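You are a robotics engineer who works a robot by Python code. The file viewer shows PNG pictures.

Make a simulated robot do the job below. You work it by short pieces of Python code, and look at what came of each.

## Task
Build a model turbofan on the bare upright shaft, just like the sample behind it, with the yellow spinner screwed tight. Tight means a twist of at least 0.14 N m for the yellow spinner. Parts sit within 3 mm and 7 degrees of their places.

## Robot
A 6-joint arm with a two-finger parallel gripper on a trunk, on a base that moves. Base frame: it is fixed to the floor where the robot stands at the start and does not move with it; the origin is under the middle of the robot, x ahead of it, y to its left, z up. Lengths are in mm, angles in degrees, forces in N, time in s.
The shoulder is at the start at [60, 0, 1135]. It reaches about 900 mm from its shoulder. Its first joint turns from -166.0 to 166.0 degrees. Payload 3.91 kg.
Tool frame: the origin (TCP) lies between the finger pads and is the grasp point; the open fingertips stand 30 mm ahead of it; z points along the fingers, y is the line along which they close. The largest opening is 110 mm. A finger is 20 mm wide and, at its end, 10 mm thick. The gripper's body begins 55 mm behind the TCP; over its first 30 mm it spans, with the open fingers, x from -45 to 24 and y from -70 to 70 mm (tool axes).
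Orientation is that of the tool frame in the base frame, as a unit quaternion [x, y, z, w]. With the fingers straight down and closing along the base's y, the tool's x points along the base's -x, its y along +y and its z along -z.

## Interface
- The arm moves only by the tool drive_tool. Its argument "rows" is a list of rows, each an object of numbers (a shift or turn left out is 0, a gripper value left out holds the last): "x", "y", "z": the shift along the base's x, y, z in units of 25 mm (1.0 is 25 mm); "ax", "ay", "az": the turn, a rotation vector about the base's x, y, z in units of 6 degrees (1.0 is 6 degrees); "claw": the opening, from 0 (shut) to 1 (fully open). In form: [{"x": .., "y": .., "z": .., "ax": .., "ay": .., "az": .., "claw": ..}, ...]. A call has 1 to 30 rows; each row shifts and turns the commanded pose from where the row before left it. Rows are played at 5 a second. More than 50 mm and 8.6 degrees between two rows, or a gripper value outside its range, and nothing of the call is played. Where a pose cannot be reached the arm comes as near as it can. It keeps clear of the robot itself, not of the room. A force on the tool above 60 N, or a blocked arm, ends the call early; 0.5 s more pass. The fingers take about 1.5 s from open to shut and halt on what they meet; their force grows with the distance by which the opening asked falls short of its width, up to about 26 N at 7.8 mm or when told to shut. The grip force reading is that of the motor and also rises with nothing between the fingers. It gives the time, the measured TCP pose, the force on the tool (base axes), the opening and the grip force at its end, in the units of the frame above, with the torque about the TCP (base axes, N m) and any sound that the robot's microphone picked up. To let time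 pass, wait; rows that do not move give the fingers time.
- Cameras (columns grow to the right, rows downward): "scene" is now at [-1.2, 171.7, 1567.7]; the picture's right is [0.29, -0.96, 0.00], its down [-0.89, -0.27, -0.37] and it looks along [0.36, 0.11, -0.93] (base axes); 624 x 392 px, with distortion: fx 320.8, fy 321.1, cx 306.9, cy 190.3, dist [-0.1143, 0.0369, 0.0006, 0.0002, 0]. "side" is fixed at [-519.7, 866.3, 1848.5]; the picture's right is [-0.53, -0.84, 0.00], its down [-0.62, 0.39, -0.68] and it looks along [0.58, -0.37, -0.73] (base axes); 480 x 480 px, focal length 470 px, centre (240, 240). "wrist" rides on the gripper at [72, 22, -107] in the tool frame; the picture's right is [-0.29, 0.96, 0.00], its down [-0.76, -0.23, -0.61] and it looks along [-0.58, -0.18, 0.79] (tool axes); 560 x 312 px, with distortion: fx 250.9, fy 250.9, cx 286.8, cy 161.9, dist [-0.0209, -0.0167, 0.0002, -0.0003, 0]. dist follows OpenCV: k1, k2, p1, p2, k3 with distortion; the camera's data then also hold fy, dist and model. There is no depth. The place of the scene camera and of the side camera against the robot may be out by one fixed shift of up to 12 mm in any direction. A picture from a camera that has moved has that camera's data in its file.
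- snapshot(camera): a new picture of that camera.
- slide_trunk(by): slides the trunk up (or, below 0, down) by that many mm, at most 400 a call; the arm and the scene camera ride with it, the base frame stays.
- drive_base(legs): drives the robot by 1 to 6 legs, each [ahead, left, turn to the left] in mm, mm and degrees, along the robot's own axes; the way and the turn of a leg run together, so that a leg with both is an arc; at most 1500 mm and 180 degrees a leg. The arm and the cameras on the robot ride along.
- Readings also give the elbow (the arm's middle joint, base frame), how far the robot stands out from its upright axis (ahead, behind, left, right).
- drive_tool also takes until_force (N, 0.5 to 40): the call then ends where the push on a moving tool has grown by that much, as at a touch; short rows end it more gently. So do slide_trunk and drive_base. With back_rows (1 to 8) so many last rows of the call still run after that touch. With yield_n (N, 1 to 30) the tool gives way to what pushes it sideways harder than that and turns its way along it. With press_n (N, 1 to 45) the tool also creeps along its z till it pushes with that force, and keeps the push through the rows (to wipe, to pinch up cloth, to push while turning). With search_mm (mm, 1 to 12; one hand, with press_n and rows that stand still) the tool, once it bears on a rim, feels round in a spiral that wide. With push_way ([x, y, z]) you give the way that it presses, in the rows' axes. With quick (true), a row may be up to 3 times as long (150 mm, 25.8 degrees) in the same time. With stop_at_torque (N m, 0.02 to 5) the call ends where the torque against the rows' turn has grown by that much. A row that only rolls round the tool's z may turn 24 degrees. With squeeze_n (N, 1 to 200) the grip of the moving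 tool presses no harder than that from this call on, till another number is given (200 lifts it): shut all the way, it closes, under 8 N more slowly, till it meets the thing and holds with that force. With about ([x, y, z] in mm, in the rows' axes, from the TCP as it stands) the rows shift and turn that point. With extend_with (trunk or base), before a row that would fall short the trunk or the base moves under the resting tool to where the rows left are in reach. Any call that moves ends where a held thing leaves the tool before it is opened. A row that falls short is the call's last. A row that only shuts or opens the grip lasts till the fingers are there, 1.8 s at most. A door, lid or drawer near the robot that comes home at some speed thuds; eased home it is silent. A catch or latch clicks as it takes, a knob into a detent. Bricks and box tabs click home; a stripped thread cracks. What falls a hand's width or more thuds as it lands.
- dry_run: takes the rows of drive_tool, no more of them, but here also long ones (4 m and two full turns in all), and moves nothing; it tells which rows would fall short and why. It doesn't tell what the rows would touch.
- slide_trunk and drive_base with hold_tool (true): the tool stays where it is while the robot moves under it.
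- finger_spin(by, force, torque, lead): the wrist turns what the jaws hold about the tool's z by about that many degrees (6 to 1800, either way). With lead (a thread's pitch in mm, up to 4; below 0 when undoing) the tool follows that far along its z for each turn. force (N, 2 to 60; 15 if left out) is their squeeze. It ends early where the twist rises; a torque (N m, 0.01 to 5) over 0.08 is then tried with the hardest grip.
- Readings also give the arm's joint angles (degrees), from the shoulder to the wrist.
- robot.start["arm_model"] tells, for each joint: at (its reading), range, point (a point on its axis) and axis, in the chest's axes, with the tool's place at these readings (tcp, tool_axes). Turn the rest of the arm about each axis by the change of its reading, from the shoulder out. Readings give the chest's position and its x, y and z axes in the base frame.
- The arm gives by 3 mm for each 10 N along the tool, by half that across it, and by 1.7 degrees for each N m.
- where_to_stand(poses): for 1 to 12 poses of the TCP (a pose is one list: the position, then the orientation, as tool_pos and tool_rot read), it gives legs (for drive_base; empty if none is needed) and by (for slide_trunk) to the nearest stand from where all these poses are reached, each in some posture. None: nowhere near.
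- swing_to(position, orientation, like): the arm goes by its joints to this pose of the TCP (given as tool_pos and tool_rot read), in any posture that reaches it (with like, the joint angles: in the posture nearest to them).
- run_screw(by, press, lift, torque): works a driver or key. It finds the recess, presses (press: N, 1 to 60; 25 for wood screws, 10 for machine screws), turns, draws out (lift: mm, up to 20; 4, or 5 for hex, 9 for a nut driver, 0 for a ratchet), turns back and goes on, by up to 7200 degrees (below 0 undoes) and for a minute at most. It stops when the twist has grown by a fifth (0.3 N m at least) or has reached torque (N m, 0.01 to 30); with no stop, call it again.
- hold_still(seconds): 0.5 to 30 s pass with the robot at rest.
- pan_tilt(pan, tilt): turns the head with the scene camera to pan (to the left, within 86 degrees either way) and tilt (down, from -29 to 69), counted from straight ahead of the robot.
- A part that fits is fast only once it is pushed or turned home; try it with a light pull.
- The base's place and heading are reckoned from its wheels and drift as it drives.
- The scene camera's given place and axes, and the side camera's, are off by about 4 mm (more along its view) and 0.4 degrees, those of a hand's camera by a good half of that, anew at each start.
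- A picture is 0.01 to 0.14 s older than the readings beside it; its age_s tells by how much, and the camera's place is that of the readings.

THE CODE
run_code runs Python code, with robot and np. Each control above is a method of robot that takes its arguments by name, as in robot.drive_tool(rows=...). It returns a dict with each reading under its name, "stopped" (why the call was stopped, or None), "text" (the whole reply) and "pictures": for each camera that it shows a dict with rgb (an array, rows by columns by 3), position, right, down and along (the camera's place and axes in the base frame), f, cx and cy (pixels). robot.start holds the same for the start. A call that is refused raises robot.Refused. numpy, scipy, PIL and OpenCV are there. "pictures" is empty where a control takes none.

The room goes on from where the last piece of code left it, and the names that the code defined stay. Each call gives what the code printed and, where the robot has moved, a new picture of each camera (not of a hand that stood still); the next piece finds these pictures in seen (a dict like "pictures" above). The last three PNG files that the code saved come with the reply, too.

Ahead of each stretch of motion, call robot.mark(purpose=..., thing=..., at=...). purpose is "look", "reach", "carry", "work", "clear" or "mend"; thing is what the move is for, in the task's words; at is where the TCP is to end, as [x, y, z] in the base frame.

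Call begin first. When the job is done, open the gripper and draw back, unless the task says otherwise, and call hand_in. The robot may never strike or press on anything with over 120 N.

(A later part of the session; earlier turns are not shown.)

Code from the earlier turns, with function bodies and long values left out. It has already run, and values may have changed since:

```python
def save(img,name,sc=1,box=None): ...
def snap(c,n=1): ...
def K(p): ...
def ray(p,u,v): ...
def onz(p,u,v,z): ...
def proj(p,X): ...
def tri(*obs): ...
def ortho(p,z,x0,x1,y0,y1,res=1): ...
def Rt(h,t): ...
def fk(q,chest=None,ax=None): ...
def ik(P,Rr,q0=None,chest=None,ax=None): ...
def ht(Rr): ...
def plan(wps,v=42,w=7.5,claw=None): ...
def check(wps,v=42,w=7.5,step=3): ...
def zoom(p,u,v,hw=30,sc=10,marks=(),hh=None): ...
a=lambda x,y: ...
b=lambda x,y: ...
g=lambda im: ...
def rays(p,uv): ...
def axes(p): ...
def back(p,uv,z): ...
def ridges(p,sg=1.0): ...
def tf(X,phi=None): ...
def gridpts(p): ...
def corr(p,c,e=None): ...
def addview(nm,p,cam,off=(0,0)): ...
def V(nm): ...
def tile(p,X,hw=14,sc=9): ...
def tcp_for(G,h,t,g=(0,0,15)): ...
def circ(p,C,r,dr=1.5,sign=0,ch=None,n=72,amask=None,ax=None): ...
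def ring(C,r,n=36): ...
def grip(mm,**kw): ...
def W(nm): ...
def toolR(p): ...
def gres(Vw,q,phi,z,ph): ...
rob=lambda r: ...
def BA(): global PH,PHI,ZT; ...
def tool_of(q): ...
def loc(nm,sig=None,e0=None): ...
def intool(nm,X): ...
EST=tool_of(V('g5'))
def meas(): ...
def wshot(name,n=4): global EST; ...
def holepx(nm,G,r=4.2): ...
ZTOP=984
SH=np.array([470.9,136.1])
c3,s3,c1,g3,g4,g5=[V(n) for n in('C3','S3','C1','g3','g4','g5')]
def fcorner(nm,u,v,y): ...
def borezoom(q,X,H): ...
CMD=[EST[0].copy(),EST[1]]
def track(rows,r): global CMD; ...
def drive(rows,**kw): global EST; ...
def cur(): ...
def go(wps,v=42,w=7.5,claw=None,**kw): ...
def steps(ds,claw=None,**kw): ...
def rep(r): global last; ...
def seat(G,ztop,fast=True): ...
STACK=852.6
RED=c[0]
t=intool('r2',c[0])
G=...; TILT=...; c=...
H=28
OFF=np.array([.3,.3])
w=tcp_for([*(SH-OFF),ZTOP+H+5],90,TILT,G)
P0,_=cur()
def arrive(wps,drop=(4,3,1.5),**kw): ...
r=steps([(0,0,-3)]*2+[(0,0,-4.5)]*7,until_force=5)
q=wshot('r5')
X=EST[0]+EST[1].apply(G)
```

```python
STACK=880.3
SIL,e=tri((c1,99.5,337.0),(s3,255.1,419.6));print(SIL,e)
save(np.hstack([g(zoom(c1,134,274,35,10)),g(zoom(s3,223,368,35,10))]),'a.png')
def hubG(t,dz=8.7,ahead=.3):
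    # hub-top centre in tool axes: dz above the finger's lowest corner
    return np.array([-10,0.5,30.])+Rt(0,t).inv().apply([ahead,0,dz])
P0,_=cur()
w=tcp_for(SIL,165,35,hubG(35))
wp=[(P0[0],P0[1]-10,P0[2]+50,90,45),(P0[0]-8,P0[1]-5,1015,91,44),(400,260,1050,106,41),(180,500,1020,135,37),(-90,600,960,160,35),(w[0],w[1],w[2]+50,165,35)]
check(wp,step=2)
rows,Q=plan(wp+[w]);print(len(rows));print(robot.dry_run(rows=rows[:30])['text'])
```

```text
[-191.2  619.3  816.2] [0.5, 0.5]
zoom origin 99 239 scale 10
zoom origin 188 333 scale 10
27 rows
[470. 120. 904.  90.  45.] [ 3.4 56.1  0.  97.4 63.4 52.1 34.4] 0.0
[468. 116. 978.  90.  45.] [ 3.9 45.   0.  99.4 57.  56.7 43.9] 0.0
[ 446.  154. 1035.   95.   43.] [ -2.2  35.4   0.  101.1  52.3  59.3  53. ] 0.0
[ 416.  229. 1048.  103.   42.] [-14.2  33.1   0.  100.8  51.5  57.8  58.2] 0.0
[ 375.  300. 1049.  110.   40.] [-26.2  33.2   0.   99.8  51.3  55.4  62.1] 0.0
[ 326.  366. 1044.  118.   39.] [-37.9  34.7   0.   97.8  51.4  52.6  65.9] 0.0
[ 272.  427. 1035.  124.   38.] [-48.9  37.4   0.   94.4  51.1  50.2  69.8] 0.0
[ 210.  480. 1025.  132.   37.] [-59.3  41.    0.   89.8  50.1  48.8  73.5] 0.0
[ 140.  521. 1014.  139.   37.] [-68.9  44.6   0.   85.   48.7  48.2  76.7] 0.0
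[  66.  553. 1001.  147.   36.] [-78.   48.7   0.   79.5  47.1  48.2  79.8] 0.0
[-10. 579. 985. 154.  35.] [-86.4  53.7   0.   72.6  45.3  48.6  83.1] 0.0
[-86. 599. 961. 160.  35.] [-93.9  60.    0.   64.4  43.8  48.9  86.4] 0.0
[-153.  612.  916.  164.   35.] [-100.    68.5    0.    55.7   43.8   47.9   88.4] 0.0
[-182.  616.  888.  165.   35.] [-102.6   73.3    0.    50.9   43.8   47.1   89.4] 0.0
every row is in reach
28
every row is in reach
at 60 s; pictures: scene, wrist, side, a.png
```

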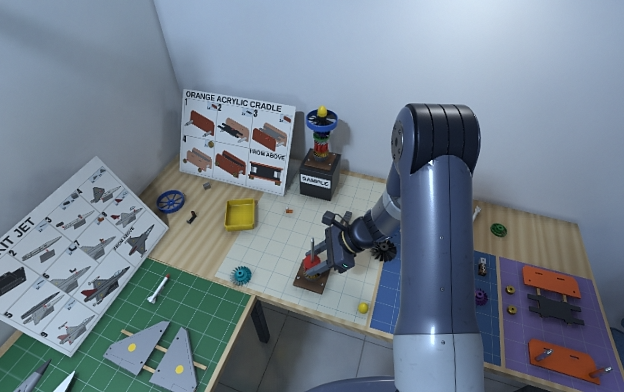

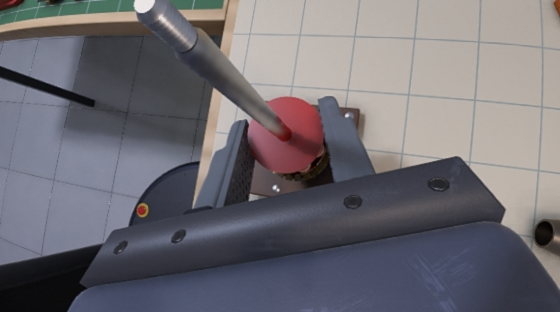

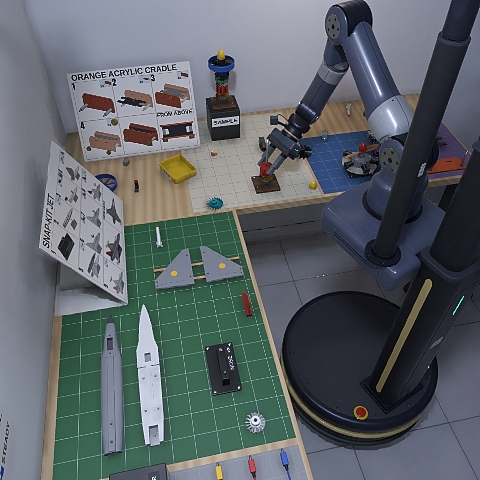

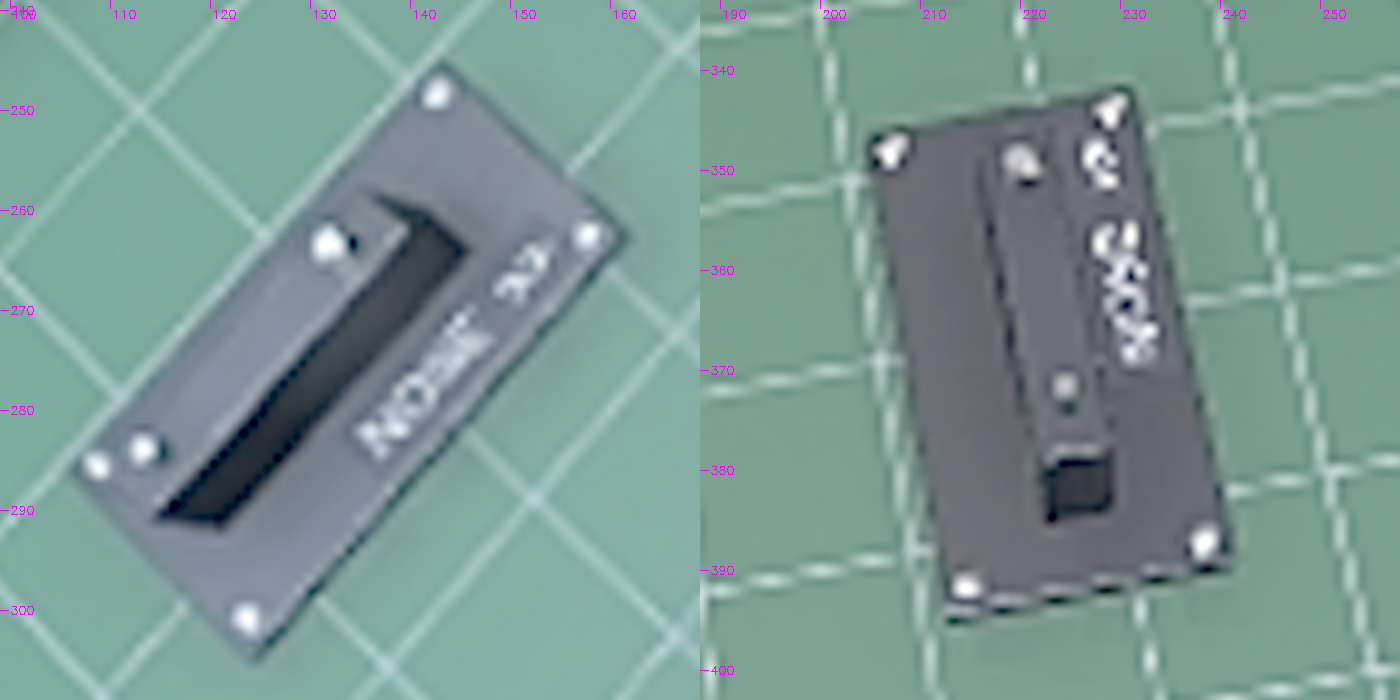

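```python
pin=tri((c1,113.2,283.8),(s3,224.6,371.6));print('pin',pin,tri((c1,131.8,263.3),(s3,220.1,349)))
print('card top',tri((c3,193/2,313/2),(s3,157/3,421/3)),tri((c1,101/2,132/2),(s3,118/3,743/3)),'bottom',onz(c3,337/2,457/2,800).round(),onz(c3,140/2,712/2,800).round())
assert pin[0][2]<875
robot.mark(purpose='clear',thing='red combustor drum',at=[float(x) for x in CMD[0]])
grip(54)
robot.mark(purpose='reach',thing='silver compressor disc',at=w[:3])
go(wp)
q=wshot('v1');c=circ(q,SIL,4.2,dr=2.5,sign=1);print(c)
save(zoom(q,280,156,280,3,hh=156,marks=proj(q,ring(SIL,10))),'a.png')
```

```text
pin (array([-71. , 624.3, 847.5]), [0.2, 0.2]) (array([-14.9, 603. , 847.2]), [0.2, 0.2])
card top (array([ 703.9,  722.1, 1061.3]), [0.5, 0.5]) (array([ 315.3,  872.8, 1061.5]), [1.0, 1.0]) bottom [650. 585. 800.] [262. 737. 800.]
t 60.4 pos [472.3, 123.8, 887.8] ht [90.  44.8] F [-0.08, -0.48, 0.08] T [-0.04, -0.02, 0.04] open 53.9 0.1 stop None q [2.9, 58.5, 0.0, 96.2, 64.6, 51.4, 33.2]
t 67.0 pos [-181.4, 616.5, 885.9] ht [164.8  34.7] F [0.0, 1.1, -0.4] T [-0.02, -0.01, -0.02] open 53.9 0.1 stop None q [-102.3, 72.9, 0.0, 51.8, 44.0, 47.0, 88.9]
v1 pts 528 med 0.092 e [ 1.08 -1.86  0.82  0.17 -0.05  0.01]
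tool [-182.29  615.79  885.31] [164.95  34.72] vs aim [ 0.04 -0.62 -2.5 ]
(array([-191.52,  619.06,  816.2 ]), np.float64(4.04), 0.0, 72)
zoom origin 0 0 scale 3
at 67 s; pictures: scene, wrist, side, a.png
```

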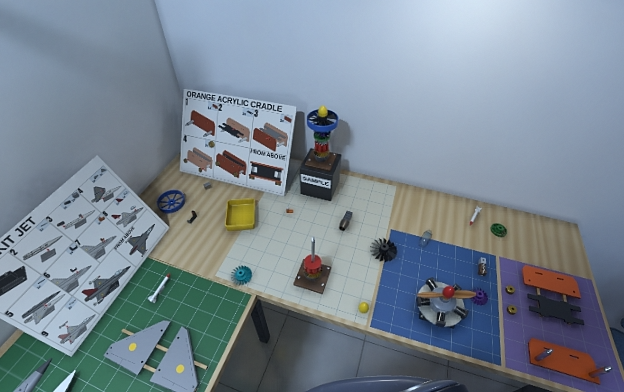

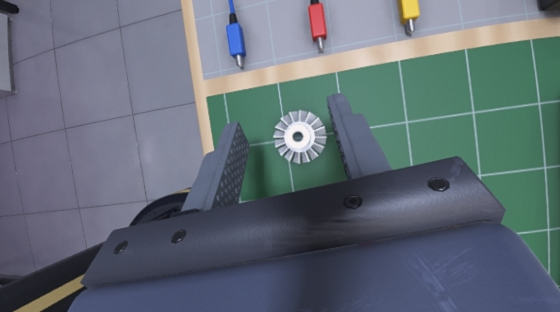

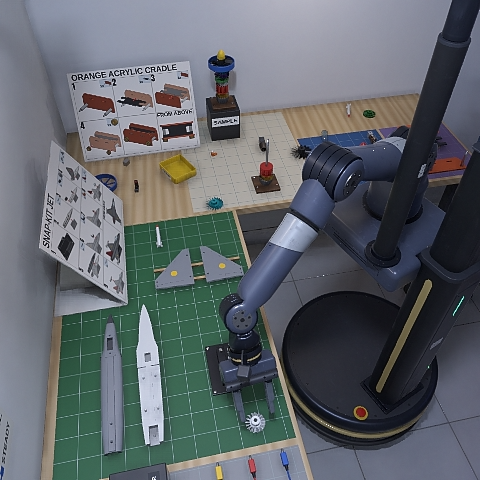

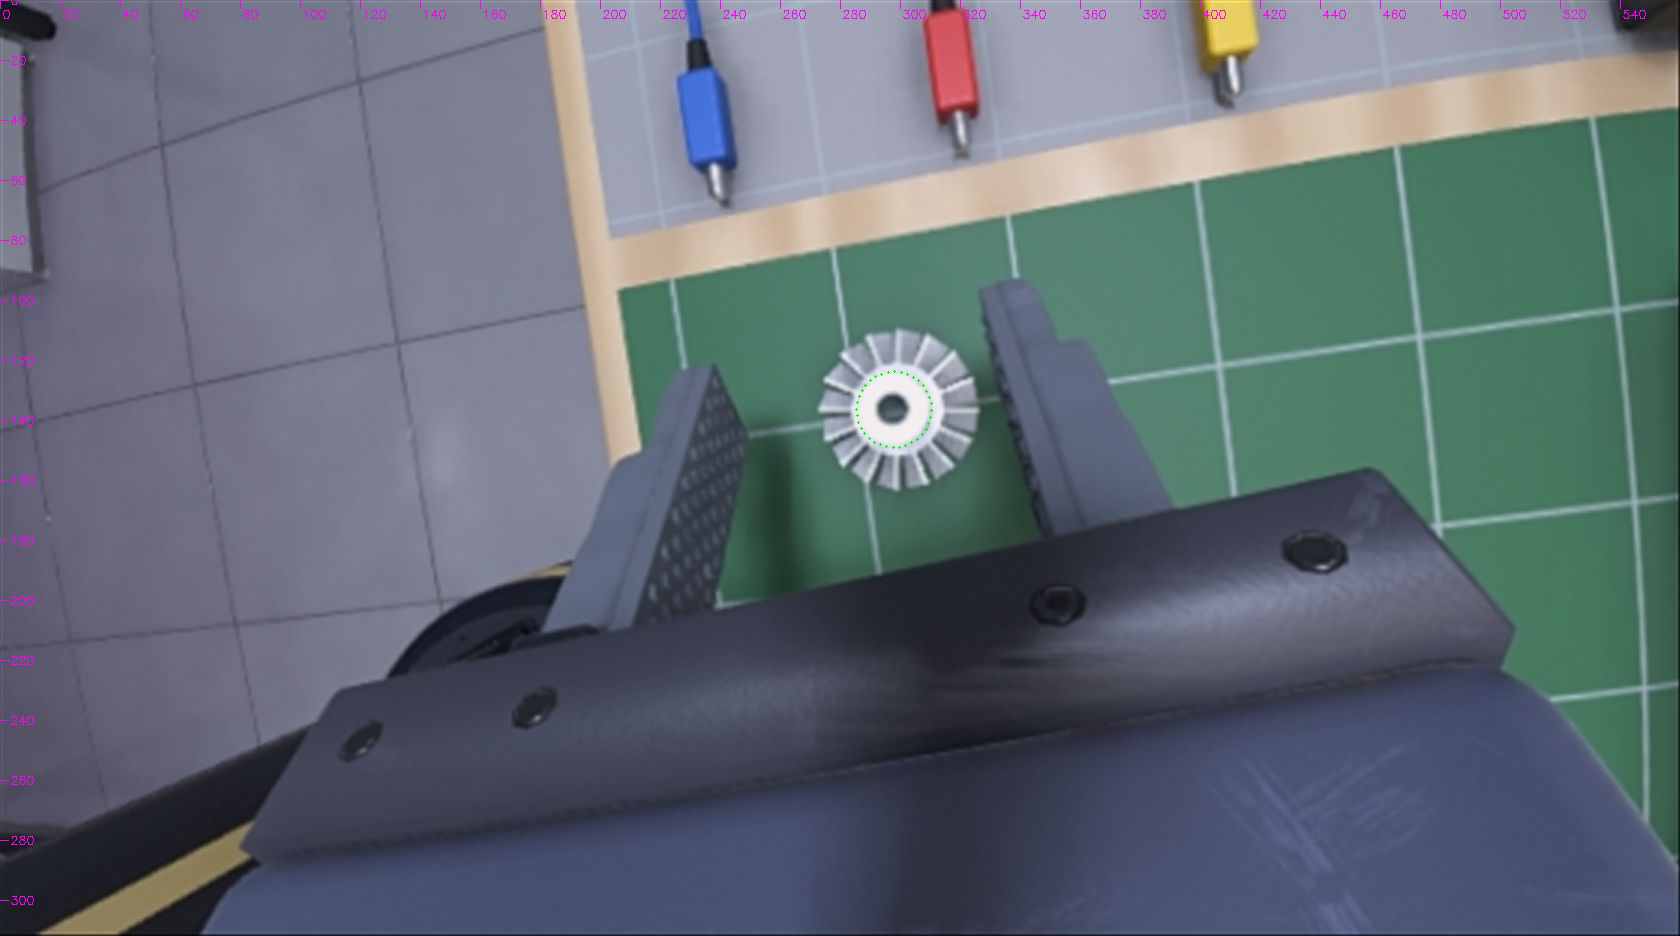

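```python
C7=snap('scene',8);S7=snap('side',8)
SIL=np.array([*c[0][:2],816.5])
w=tcp_for(SIL+[0,.3,2],165,35,hubG(35))
arrive([w],v=22,claw=34)
q=wshot('v2');c=circ(q,SIL,4.2,dr=2.5,sign=1);print(c,intool('v2',c[0]),hubG(35),'corner',EST[0]+EST[1].apply([-10,0,30]))
save(zoom(q,286,140,100,7,hh=70),'a.png')
```

```text
t 68.7 pos [-179.7, 616.8, 839.7] ht [164.9  35.3] F [0.2, 0.3, 0.7] T [0.01, 0.01, -0.05] open 34.0 0.1 stop None q [-102.1, 78.4, 0.0, 49.3, 46.7, 45.1, 85.3]
v2 pts 181 med 0.04 e [-0.   -0.52 -0.2  -0.01  0.07  0.06]
tool [-181.3   615.49  839.24] [164.93  35.19] vs aim [ 1.35 -0.98 -0.87]
(array([-191.43,  619.21,  816.5 ]), np.float64(4.22), 0.0, 72) [-4.31  1.08 24.77] [-4.76413939  0.5        23.04545015] corner [-190.14066388  617.7063179   808.95854623]
zoom origin 186 70 scale 7
at 69 s; pictures: scene, wrist, side, a.png
```

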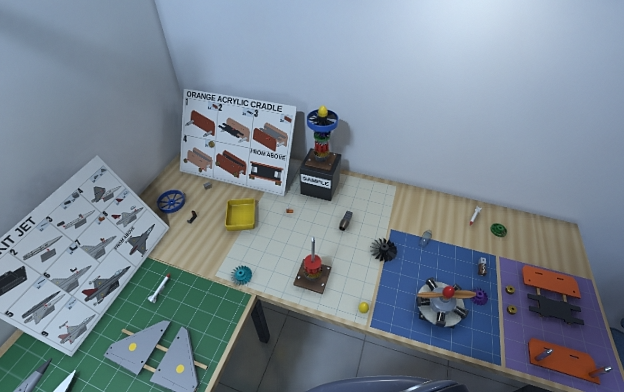

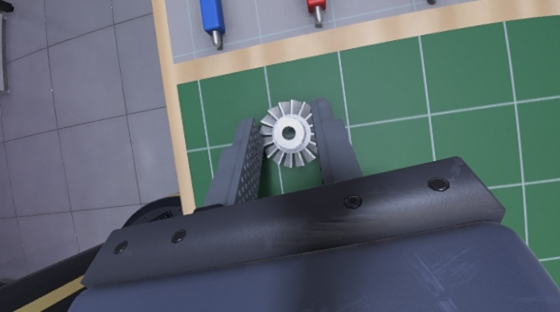

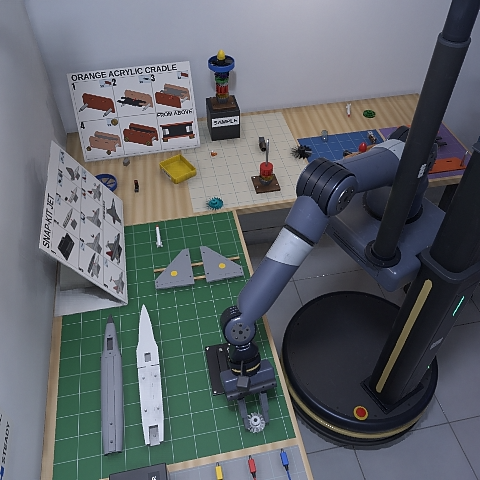

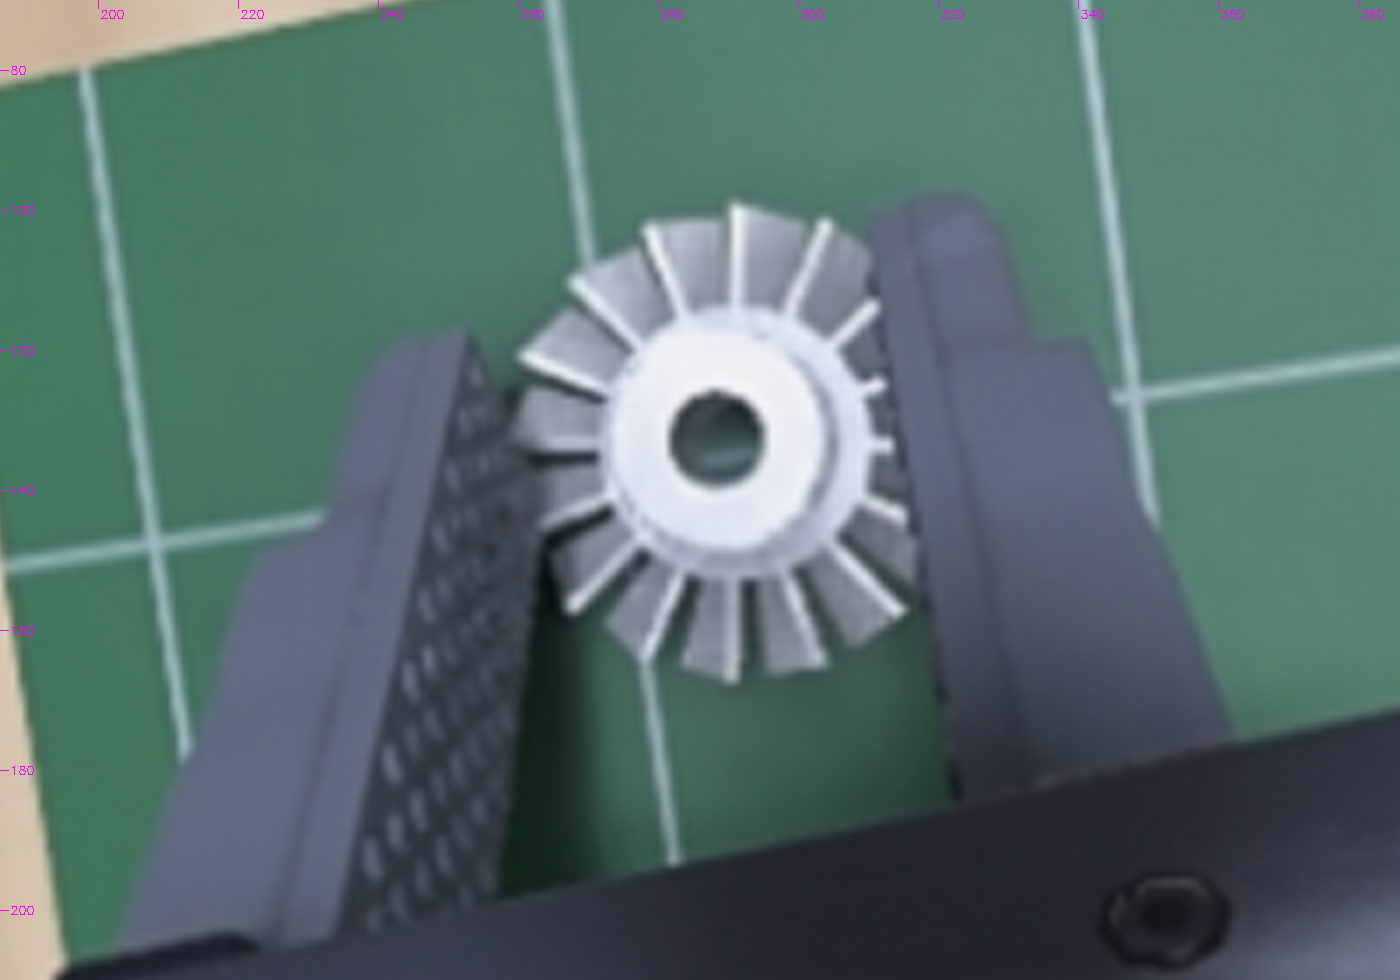

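```python
steps([(-.7,.6,-1.2),(0,0,0),(0,0,0),(0,0,0)],claw=0)
q=wshot('v3');c=circ(q,SIL,4.2,dr=2,sign=1);G=intool('v3',c[0]);print(c,G);TILT=ht(EST[1])[1]
save(zoom(q,286,140,100,7,hh=70),'a.png')
```

```text
t 69.6 pos [-181.9, 615.7, 838.8] ht [164.9  35.2] F [0.07, 0.11, 0.95] T [-0.02, 0.0, 0.01] open 17.9 25.9 stop None q [-102.2, 78.6, 0.0, 49.1, 46.6, 45.1, 85.5]
v3 pts 189 med 0.026 e [-0.26 -0.49  0.81 -0.01 -0.03  0.07]
tool [-181.88  615.66  838.28] [164.93  35.18] vs aim [ 1.47 -1.41 -0.63]
(array([-191.67,  618.7 ,  816.5 ]), np.float64(4.24), 0.0, 72) [-4.17  0.53 23.7 ]
zoom origin 186 70 scale 7
at 70 s; pictures: scene, wrist, side, a.png
```

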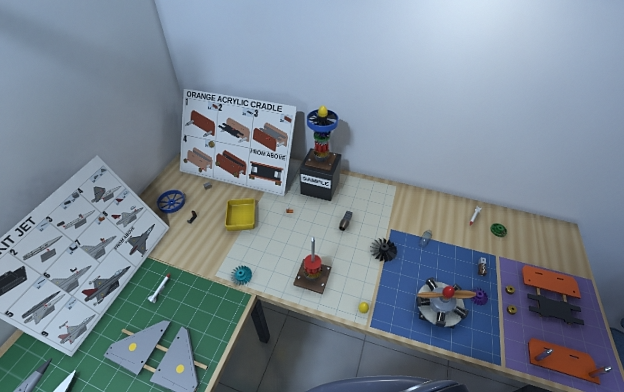

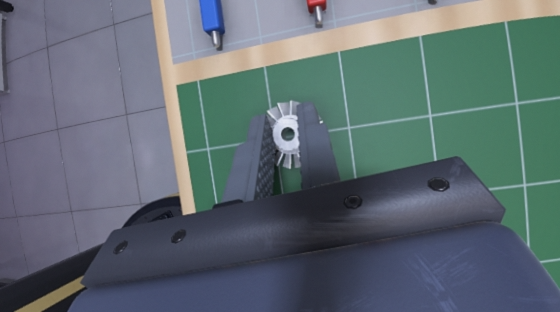

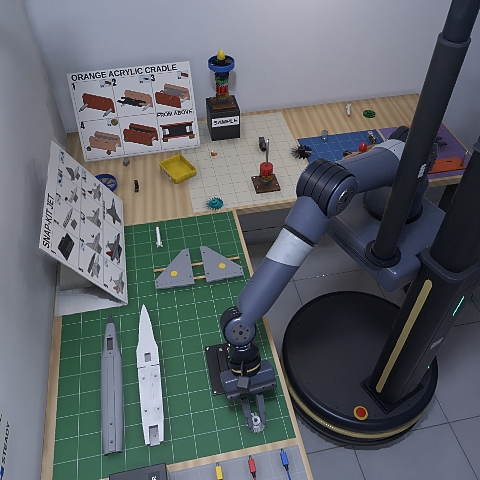

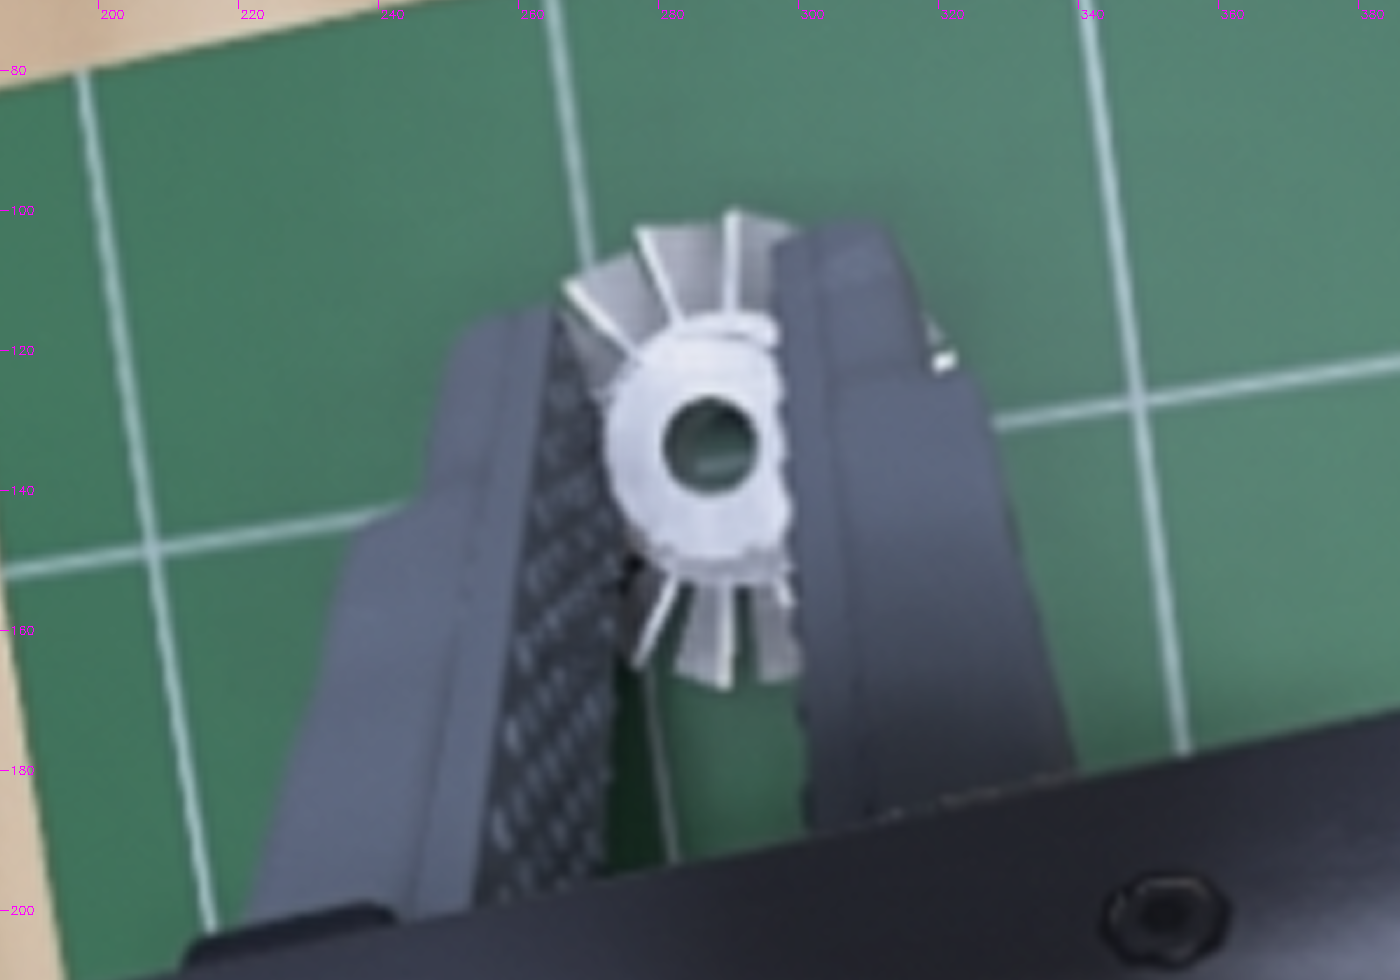

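```python
H=17;OFF=np.array([.45,.5])
w=tcp_for([*(SH-OFF),ZTOP+H+5],90,TILT,G)
robot.mark(purpose='carry',thing='silver compressor disc',at=tcp_for([*SH,STACK+H],90,TILT,G)[:3])
P0,_=cur()
wp=[(P0[0]+5,P0[1]-5,P0[2]+60,164,TILT),(-60,565,985,153,TILT),(200,420,1030,126,TILT),(420,200,1048,96,TILT),w]
print(len(plan(wp,v=44)[0]))
arrive(wp,v=44)
q=wshot('v4');X=EST[0]+EST[1].apply(G);print(X,circ(q,X,4.2,sign=1));borezoom(q,X,H)
```

```text
23
t 75.7 pos [470.5, 125.9, 1027.1] ht [90.  35.3] F [0.3, -0.2, -0.2] T [0.02, -0.01, -0.01] open 17.9 26.4 stop None q [-1.0, 35.6, 0.0, 98.0, 44.7, 55.2, 61.5]
v4 pts 2173 med 0.068 e [-0.35  0.24  0.64  0.04  0.01  0.04]
tool [ 470.38  125.91 1026.73] [90.16 35.2 ] vs aim [ 0.46  0.56 -1.04]
[ 470.91633326  136.16530949 1004.96119169] (array([ 471.31,  136.59, 1004.96]), np.float64(3.82), 0.12, 71)
zoom origin 270 117 scale 14
zoom origin 292 217 scale 14
zoom origin 248 118 scale 14
at 76 s; pictures: scene, wrist, side, b.png
```

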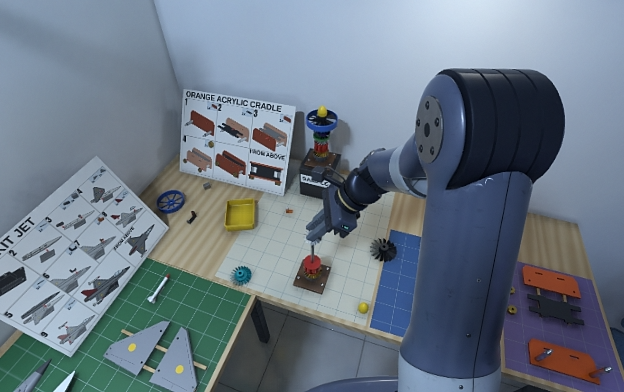

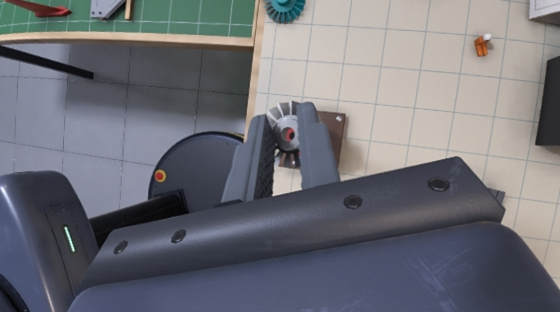

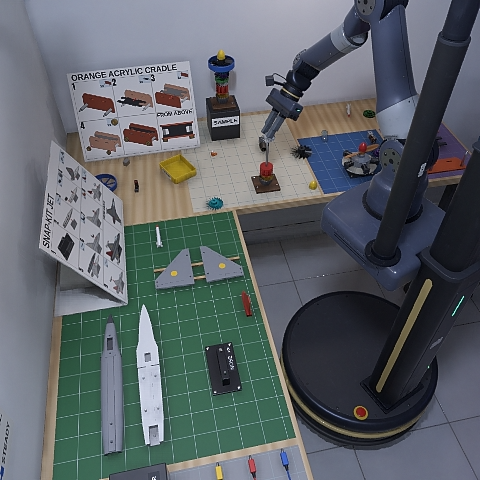

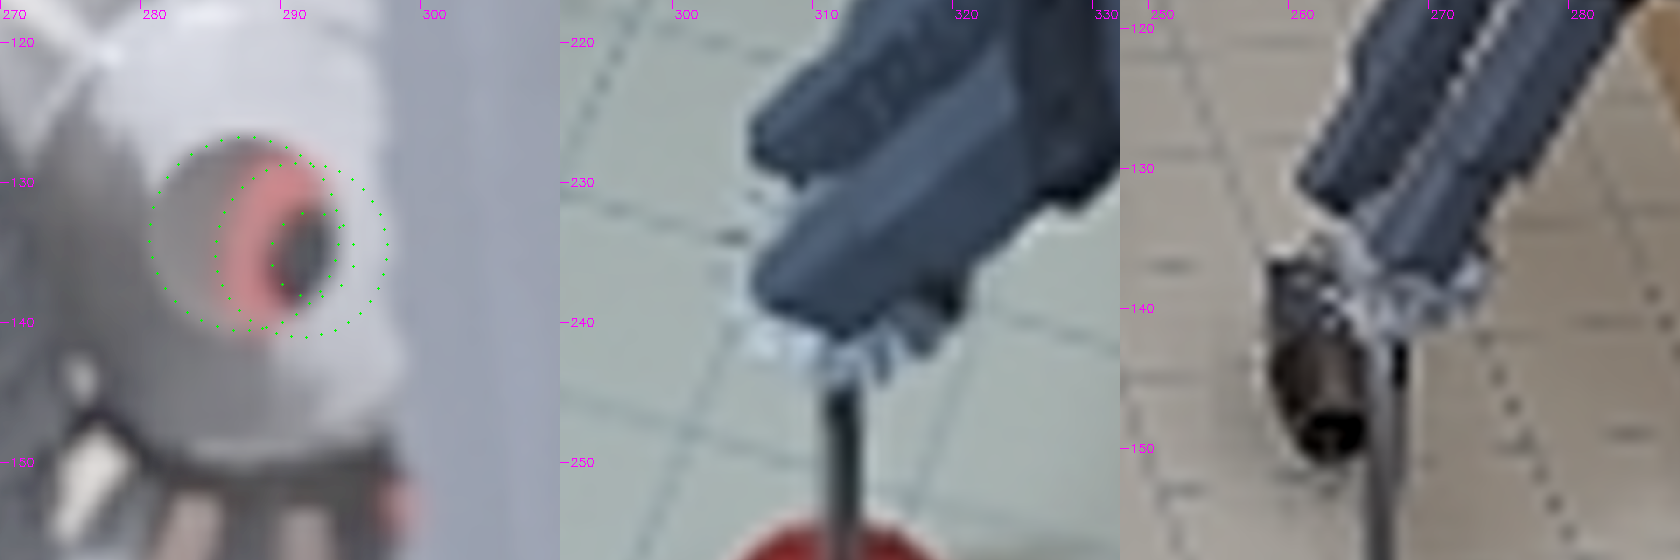

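```python
r=steps([(0,0,-3)]*2+[(0,0,-4.5)]*5,until_force=5)
if not r['stopped']: seat(G,STACK+H)
q=wshot('v5');X=EST[0]+EST[1].apply(G);print(X)
g3,g4,g5=V('g3'),V('g4'),V('g5')
for z in (808,812,816): print(z,[circ(p,onz(p,u,v,z),4.2,sign=1)[:2] for p,u,v in((g3,1262/3,409/3),(g5,1351/3+.5,399/3))])
addview('C7',C7,'scene');c7=loc('C7')
save(np.hstack([g(zoom(g5,445,135,55,7)),g(tile(c7,[605,-465,810],14,27)[:756].repeat(1,0).__array__().copy()[np.minimum(np.arange(770),755)])]),'a.png')
```

```text
t 77.4 pos [470.9, 126.1, 1014.7] ht [89.9 35.2] F [1.0, -1.3, 0.3] T [-0.01, -0.05, -0.02] open 17.9 26.3 stop stopped in row 6: the force on the tool changed by as much as was asked; the commanded pose now lies on the row's line, as far along as the tool got q [-1.1, 37.2, 0.0, 98.5, 45.8, 53.6, 59.8]
v5 pts 2144 med 0.067 e [ 0.26 -0.56  0.78 -0.01 -0.05  0.04]
tool [ 469.78  126.59 1013.54] [90.13 35.14] vs aim [-0.14  1.23 -1.16]
[470.33708282 136.82014121 991.76499186]
808 [(array([ 606.83, -465.15,  808.  ]), np.float64(4.39)), (array([ 607.46, -465.68,  808.  ]), np.float64(4.49))]
812 [(array([ 605.49, -464.71,  812.  ]), np.float64(4.3)), (array([ 605.79, -464.95,  812.  ]), np.float64(4.38))]
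816 [(array([ 604.14, -464.27,  816.  ]), np.float64(4.21)), (array([ 604.11, -464.23,  816.  ]), np.float64(4.26))]
C7 pts 2450 med 0.091 e [ 0.01 -0.21  0.54  0.02  0.05  0.  ]
zoom origin 390 80 scale 7
zoom origin 485 214 scale 27
at 77 s; pictures: scene, wrist, side, a.png
```

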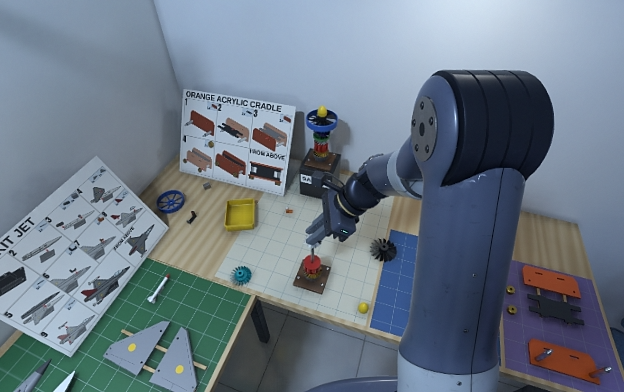

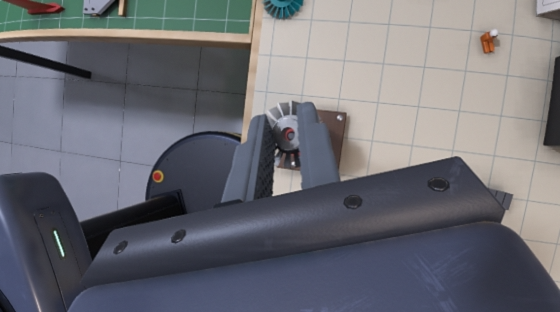

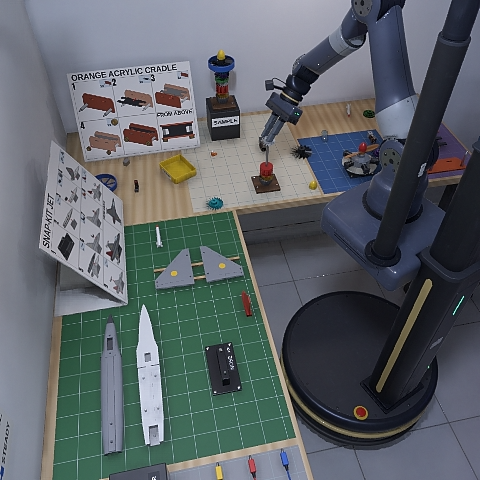

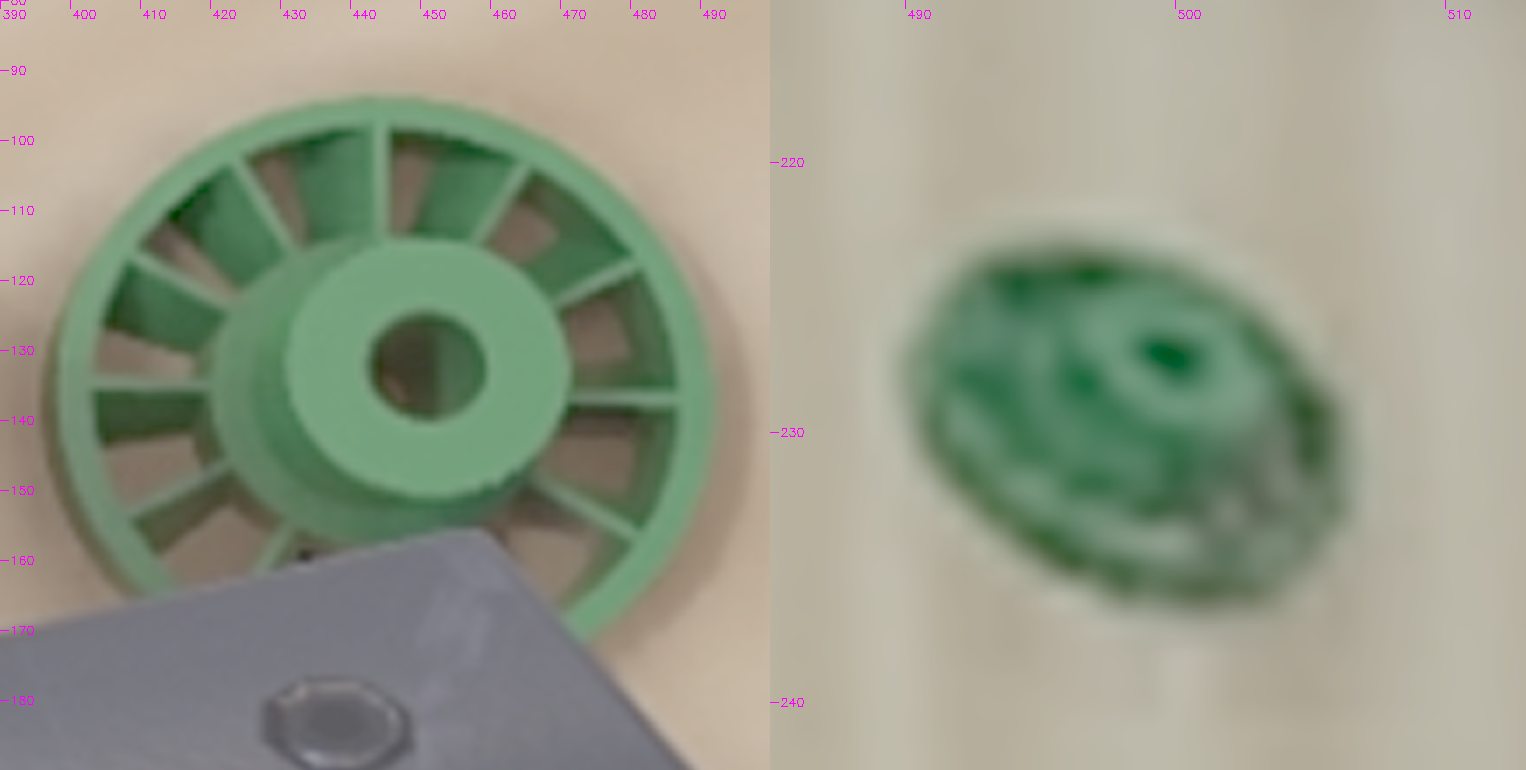

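```python
r=steps([(.6,-.8,0),(0,0,-1),(0,0,-2),(0,0,-3)]+[(0,0,-4.5)]*3,until_force=7)
if not r['stopped']: seat(G,STACK+H)
q=wshot('v6');X=EST[0]+EST[1].apply(G);print(X)
GRN=np.array([604.1,-464.2,816.2]);print(circ(g5,GRN,10.5,amask=lambda a:(a>100)&(a<260)),circ(g5,[*GRN[:2],806],26,dr=2,amask=lambda a:(a<170)|(a>300)))
for h,t in ((20,35),(30,35),(40,35),(30,25),(10,25)):
    w=tcp_for(GRN,h,t,hubG(t));print(h,t,ik(w[:3],Rt(h,t)))
```

```text
t 79.2 pos [471.4, 124.6, 994.9] ht [90.  35.2] F [-0.9, 1.3, -0.2] T [0.0, 0.04, 0.02] open 17.9 26.3 stop None q [-0.8, 39.9, 0.0, 98.6, 47.3, 51.9, 57.0]
t 80.8 pos [470.2, 125.5, 926.0] ht [90.  35.3] F [-0.6, 1.7, 0.5] T [0.05, 0.01, 0.02] open 17.9 25.8 stop None q [-0.8, 49.6, 0.0, 98.4, 53.7, 45.9, 47.3]
t 82.1 pos [471.4, 125.2, 920.5] ht [90.  35.3] F [0.0, 0.3, -0.5] T [0.01, -0.03, -0.03] open 17.9 25.4 stop stopped in row 4: the force on the tool changed by as much as was asked; the commanded pose now lies on the row's line, as far along as the tool got q [-0.8, 50.4, 0.0, 98.3, 54.2, 45.5, 46.6]
v6 pts 1556 med 0.048 e [-0.04  0.88 -0.15 -0.03  0.05  0.05]
tool [470.54 125.24 919.53] [90.16 35.24] vs aim [ 0.02  0.68 -0.96]
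[471.09239724 135.50730316 897.77200631]
(array([ 604.06, -464.15,  816.2 ]), np.float64(10.03), 0.02, 31) (array([ 603.58, -464.71,  806.  ]), np.float64(25.84), 0.18, 44)
20 35 (array([50.1, 89.9,  0. , 23.2, 38.6, 59.9, 92. ]), 0.0)
30 35 (array([50.6, 97.1,  0. ,  7.5, 36.4, 72.7, 89. ]), 0.0)
40 35 (array([50.7, 99.5,  0. ,  2. , 35.6, 78.5, 82.7]), 12.2)
30 25 (array([47.7, 97.5,  0. ,  3.2, 25.3, 75. , 96.6]), 0.0)
10 25 (array([ 46.6,  87.2,   0. ,  25.5,  25.4,  55.6, 111. ]), 0.0)
at 82 s; pictures: scene, wrist, side
```

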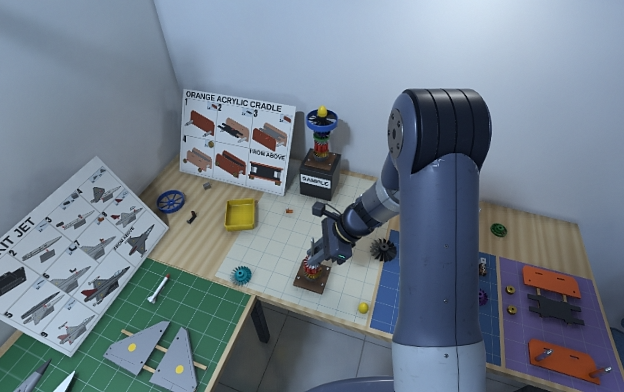

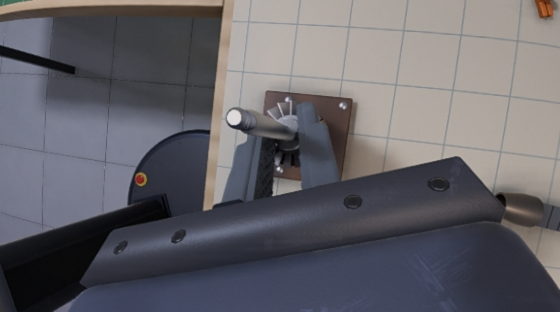

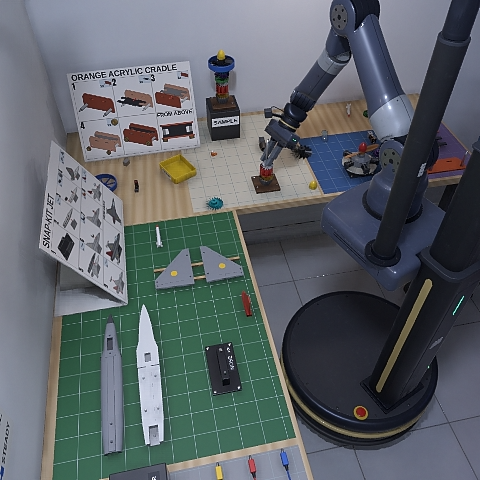

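```python
STACK=897.6
robot.mark(purpose='clear',thing='silver compressor disc',at=[float(x) for x in CMD[0]])
grip(34)
w=tcp_for(GRN,8,35,hubG(35));P0,_=cur()
wp=[(P0[0]+1,P0[1]-32,P0[2]+25,89,35),(515,-120,985,62,35),(575,-385,950,20,35),(w[0],w[1],w[2]+45,8,35)]
check(wp)
robot.mark(purpose='reach',thing='green stator ring',at=w[:3])
go(wp)
q=wshot('n1');c=circ(q,GRN,4.2,dr=2.5,sign=1);print(c)
save(zoom(q,280,156,280,3,hh=156,marks=proj(q,ring(GRN,10))),'a.png')
```

```text
t 82.8 pos [472.6, 126.0, 918.9] ht [90.1 35.3] F [0.12, 0.24, -0.12] T [0.04, 0.01, 0.02] open 33.6 0.2 stop None q [-0.8, 50.5, 0.0, 98.1, 54.1, 45.5, 46.8]
18 rows
[471. 113. 931.  90.  35.] [ 0.7 48.6  0.  98.8 52.2 46.6 47.8] 0.0
[484.  11. 970.  81.  35.] [14.7 43.9  0.  97.3 45.6 53.  51.3] 0.0
[ 512. -105.  985.   64.   35.] [27.8 45.1  0.  90.3 44.2 55.3 58.5] 0.0
[ 537. -221.  980.   47.   35.] [37.8 50.8  0.  79.4 44.2 55.1 67.7] 0.0
[ 563. -336.  962.   28.   35.] [44.5 59.5  0.  65.  43.6 52.5 81.3] 0.0
[ 588. -439.  912.   12.   35.] [48.3 73.3  0.  45.5 40.7 49.9 95.9] 0.0
[ 595. -465.  883.    8.   35.] [ 49.1  79.4   0.   37.8  39.5  49.3 100.1] 0.0
every row is in reach
t 87.5 pos [593.0, -462.4, 882.7] ht [ 8.2 35. ] F [-0.3, 0.3, 0.0] T [-0.01, -0.01, -0.04] open 33.6 0.0 stop None q [49.0, 79.1, 0.0, 38.5, 39.6, 49.1, 99.7]
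n1 pts 529 med 0.104 e [ 0.8   1.16  0.63  0.09 -0.1   0.04]
tool [ 593.49 -461.94  881.61] [ 8.22 34.96] vs aim [-1.32  3.06 -1.21]
(array([ 603.83, -464.01,  816.2 ]), np.float64(4.05), 0.12, 72)
zoom origin 0 0 scale 3
at 87 s; pictures: scene, wrist, side, a.png
```

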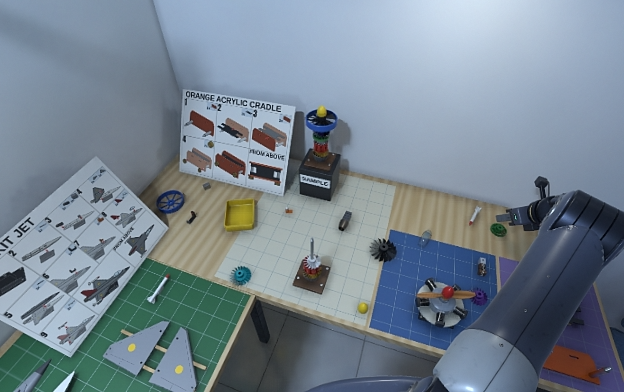

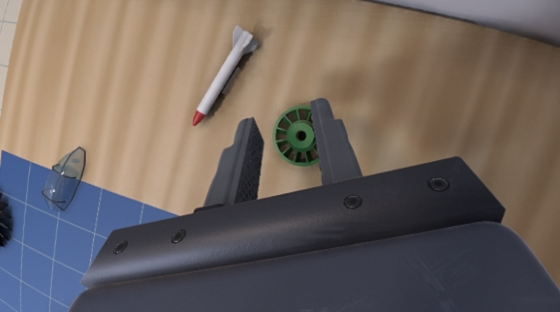

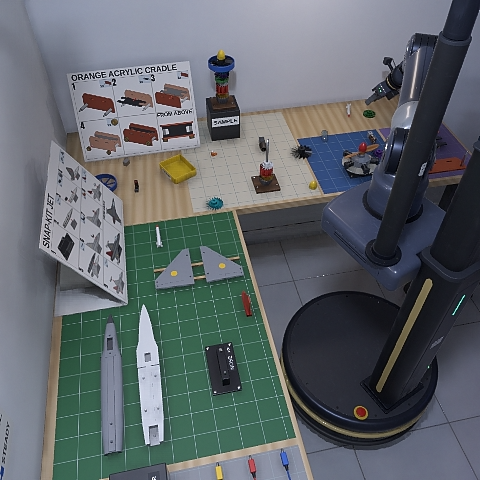

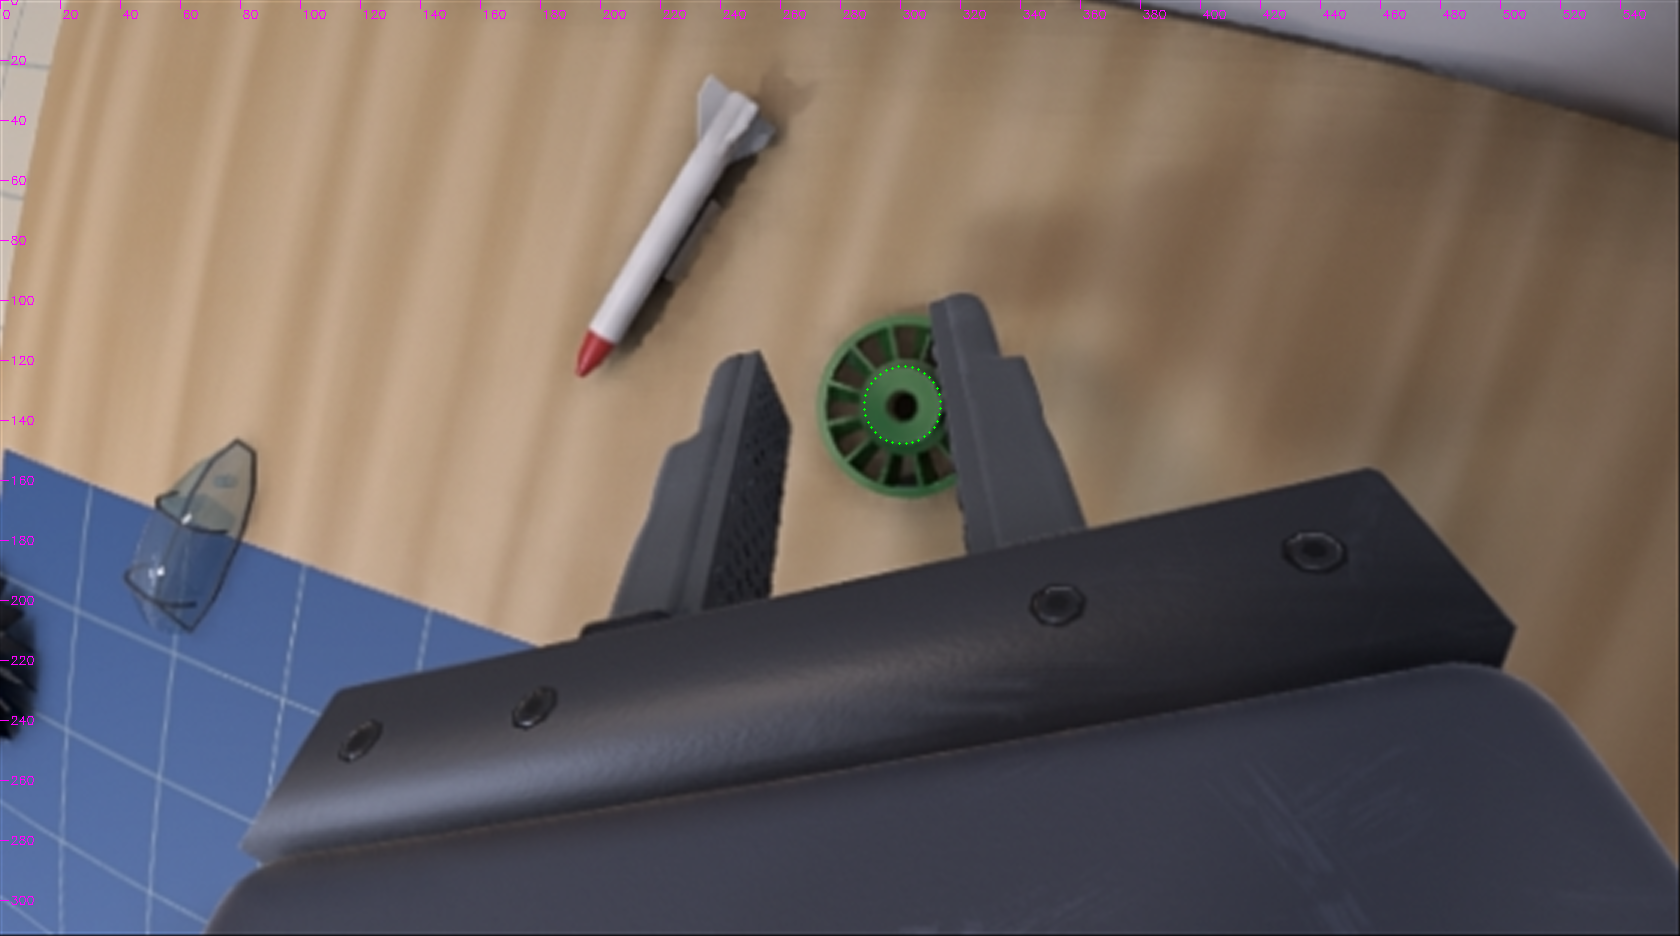

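```python
def pickhub(nm,X,h,t,off=(0,0,1),claw=None,dz=8.7,r0=10):
    global G,TILT,q
    w=tcp_for(np.array(X)+off,h,t,hubG(t,dz))
    arrive([w],v=22,claw=claw)
    q=wshot(nm+'a');c=circ(q,X,4.2,dr=2,sign=1);d=c[0]-(EST[0]+EST[1].apply(hubG(t,dz)));print(c,'left to go',d.round(2))
    if np.linalg.norm(d)<3.5 and abs(c[1]-4.2)<.4 and c[3]>55:
        if np.linalg.norm(d)<1.2: grip(0)
        else: steps([d*.8]+[(0,0,0)]*3,claw=0)
        q=wshot(nm+'b');c=circ(q,X,4.2,dr=2,sign=1);G=intool(nm+'b',c[0]);print(c,G);TILT=ht(EST[1])[1]
    else: print('NOT GRIPPED')
    save(g(zoom(q,286,140,100,7,hh=70,marks=proj(q,ring(c[0],4.2,12)))),'a.png')
pickhub('n2',GRN,8,35,off=(0,-.7,1.2))
```

```text
t 89.0 pos [596.5, -464.7, 838.5] ht [ 8.2 35. ] F [-0.3, -1.4, 0.5] T [0.01, 0.02, 0.0] open 33.6 0.0 stop None q [49.0, 84.9, 0.0, 34.3, 40.5, 47.9, 98.3]
n2a pts 358 med 0.086 e [-0.31  0.62  0.37  0.04 -0.01 -0.  ]
tool [ 595.83 -463.61  837.72] [ 8.22 34.89] vs aim [ 1.02  2.09 -1.29]
(array([ 603.9 , -464.18,  816.2 ]), np.float64(4.17), 0.01, 72) left to go [-1.18 -1.43  0.11]
t 89.9 pos [596.5, -465.2, 837.9] ht [ 7.8 34.9] F [-0.09, -0.22, -0.25] T [-0.03, 0.03, -0.01] open 18.7 25.3 stop None q [49.0, 84.7, 0.0, 34.8, 40.6, 47.5, 98.6]
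n2b pts 342 med 0.076 e [-0.4   1.67  0.54  0.04 -0.03  0.04]
tool [ 594.59 -464.48  838.1 ] [ 7.7  34.87] vs aim [ 0.72  2.37 -0.99]
(array([ 603.1 , -463.86,  816.2 ]), np.float64(4.17), 0.1, 62) [-5.53  0.57 22.84]
zoom origin 186 70 scale 7
at 90 s; pictures: scene, wrist, side, a.png
```

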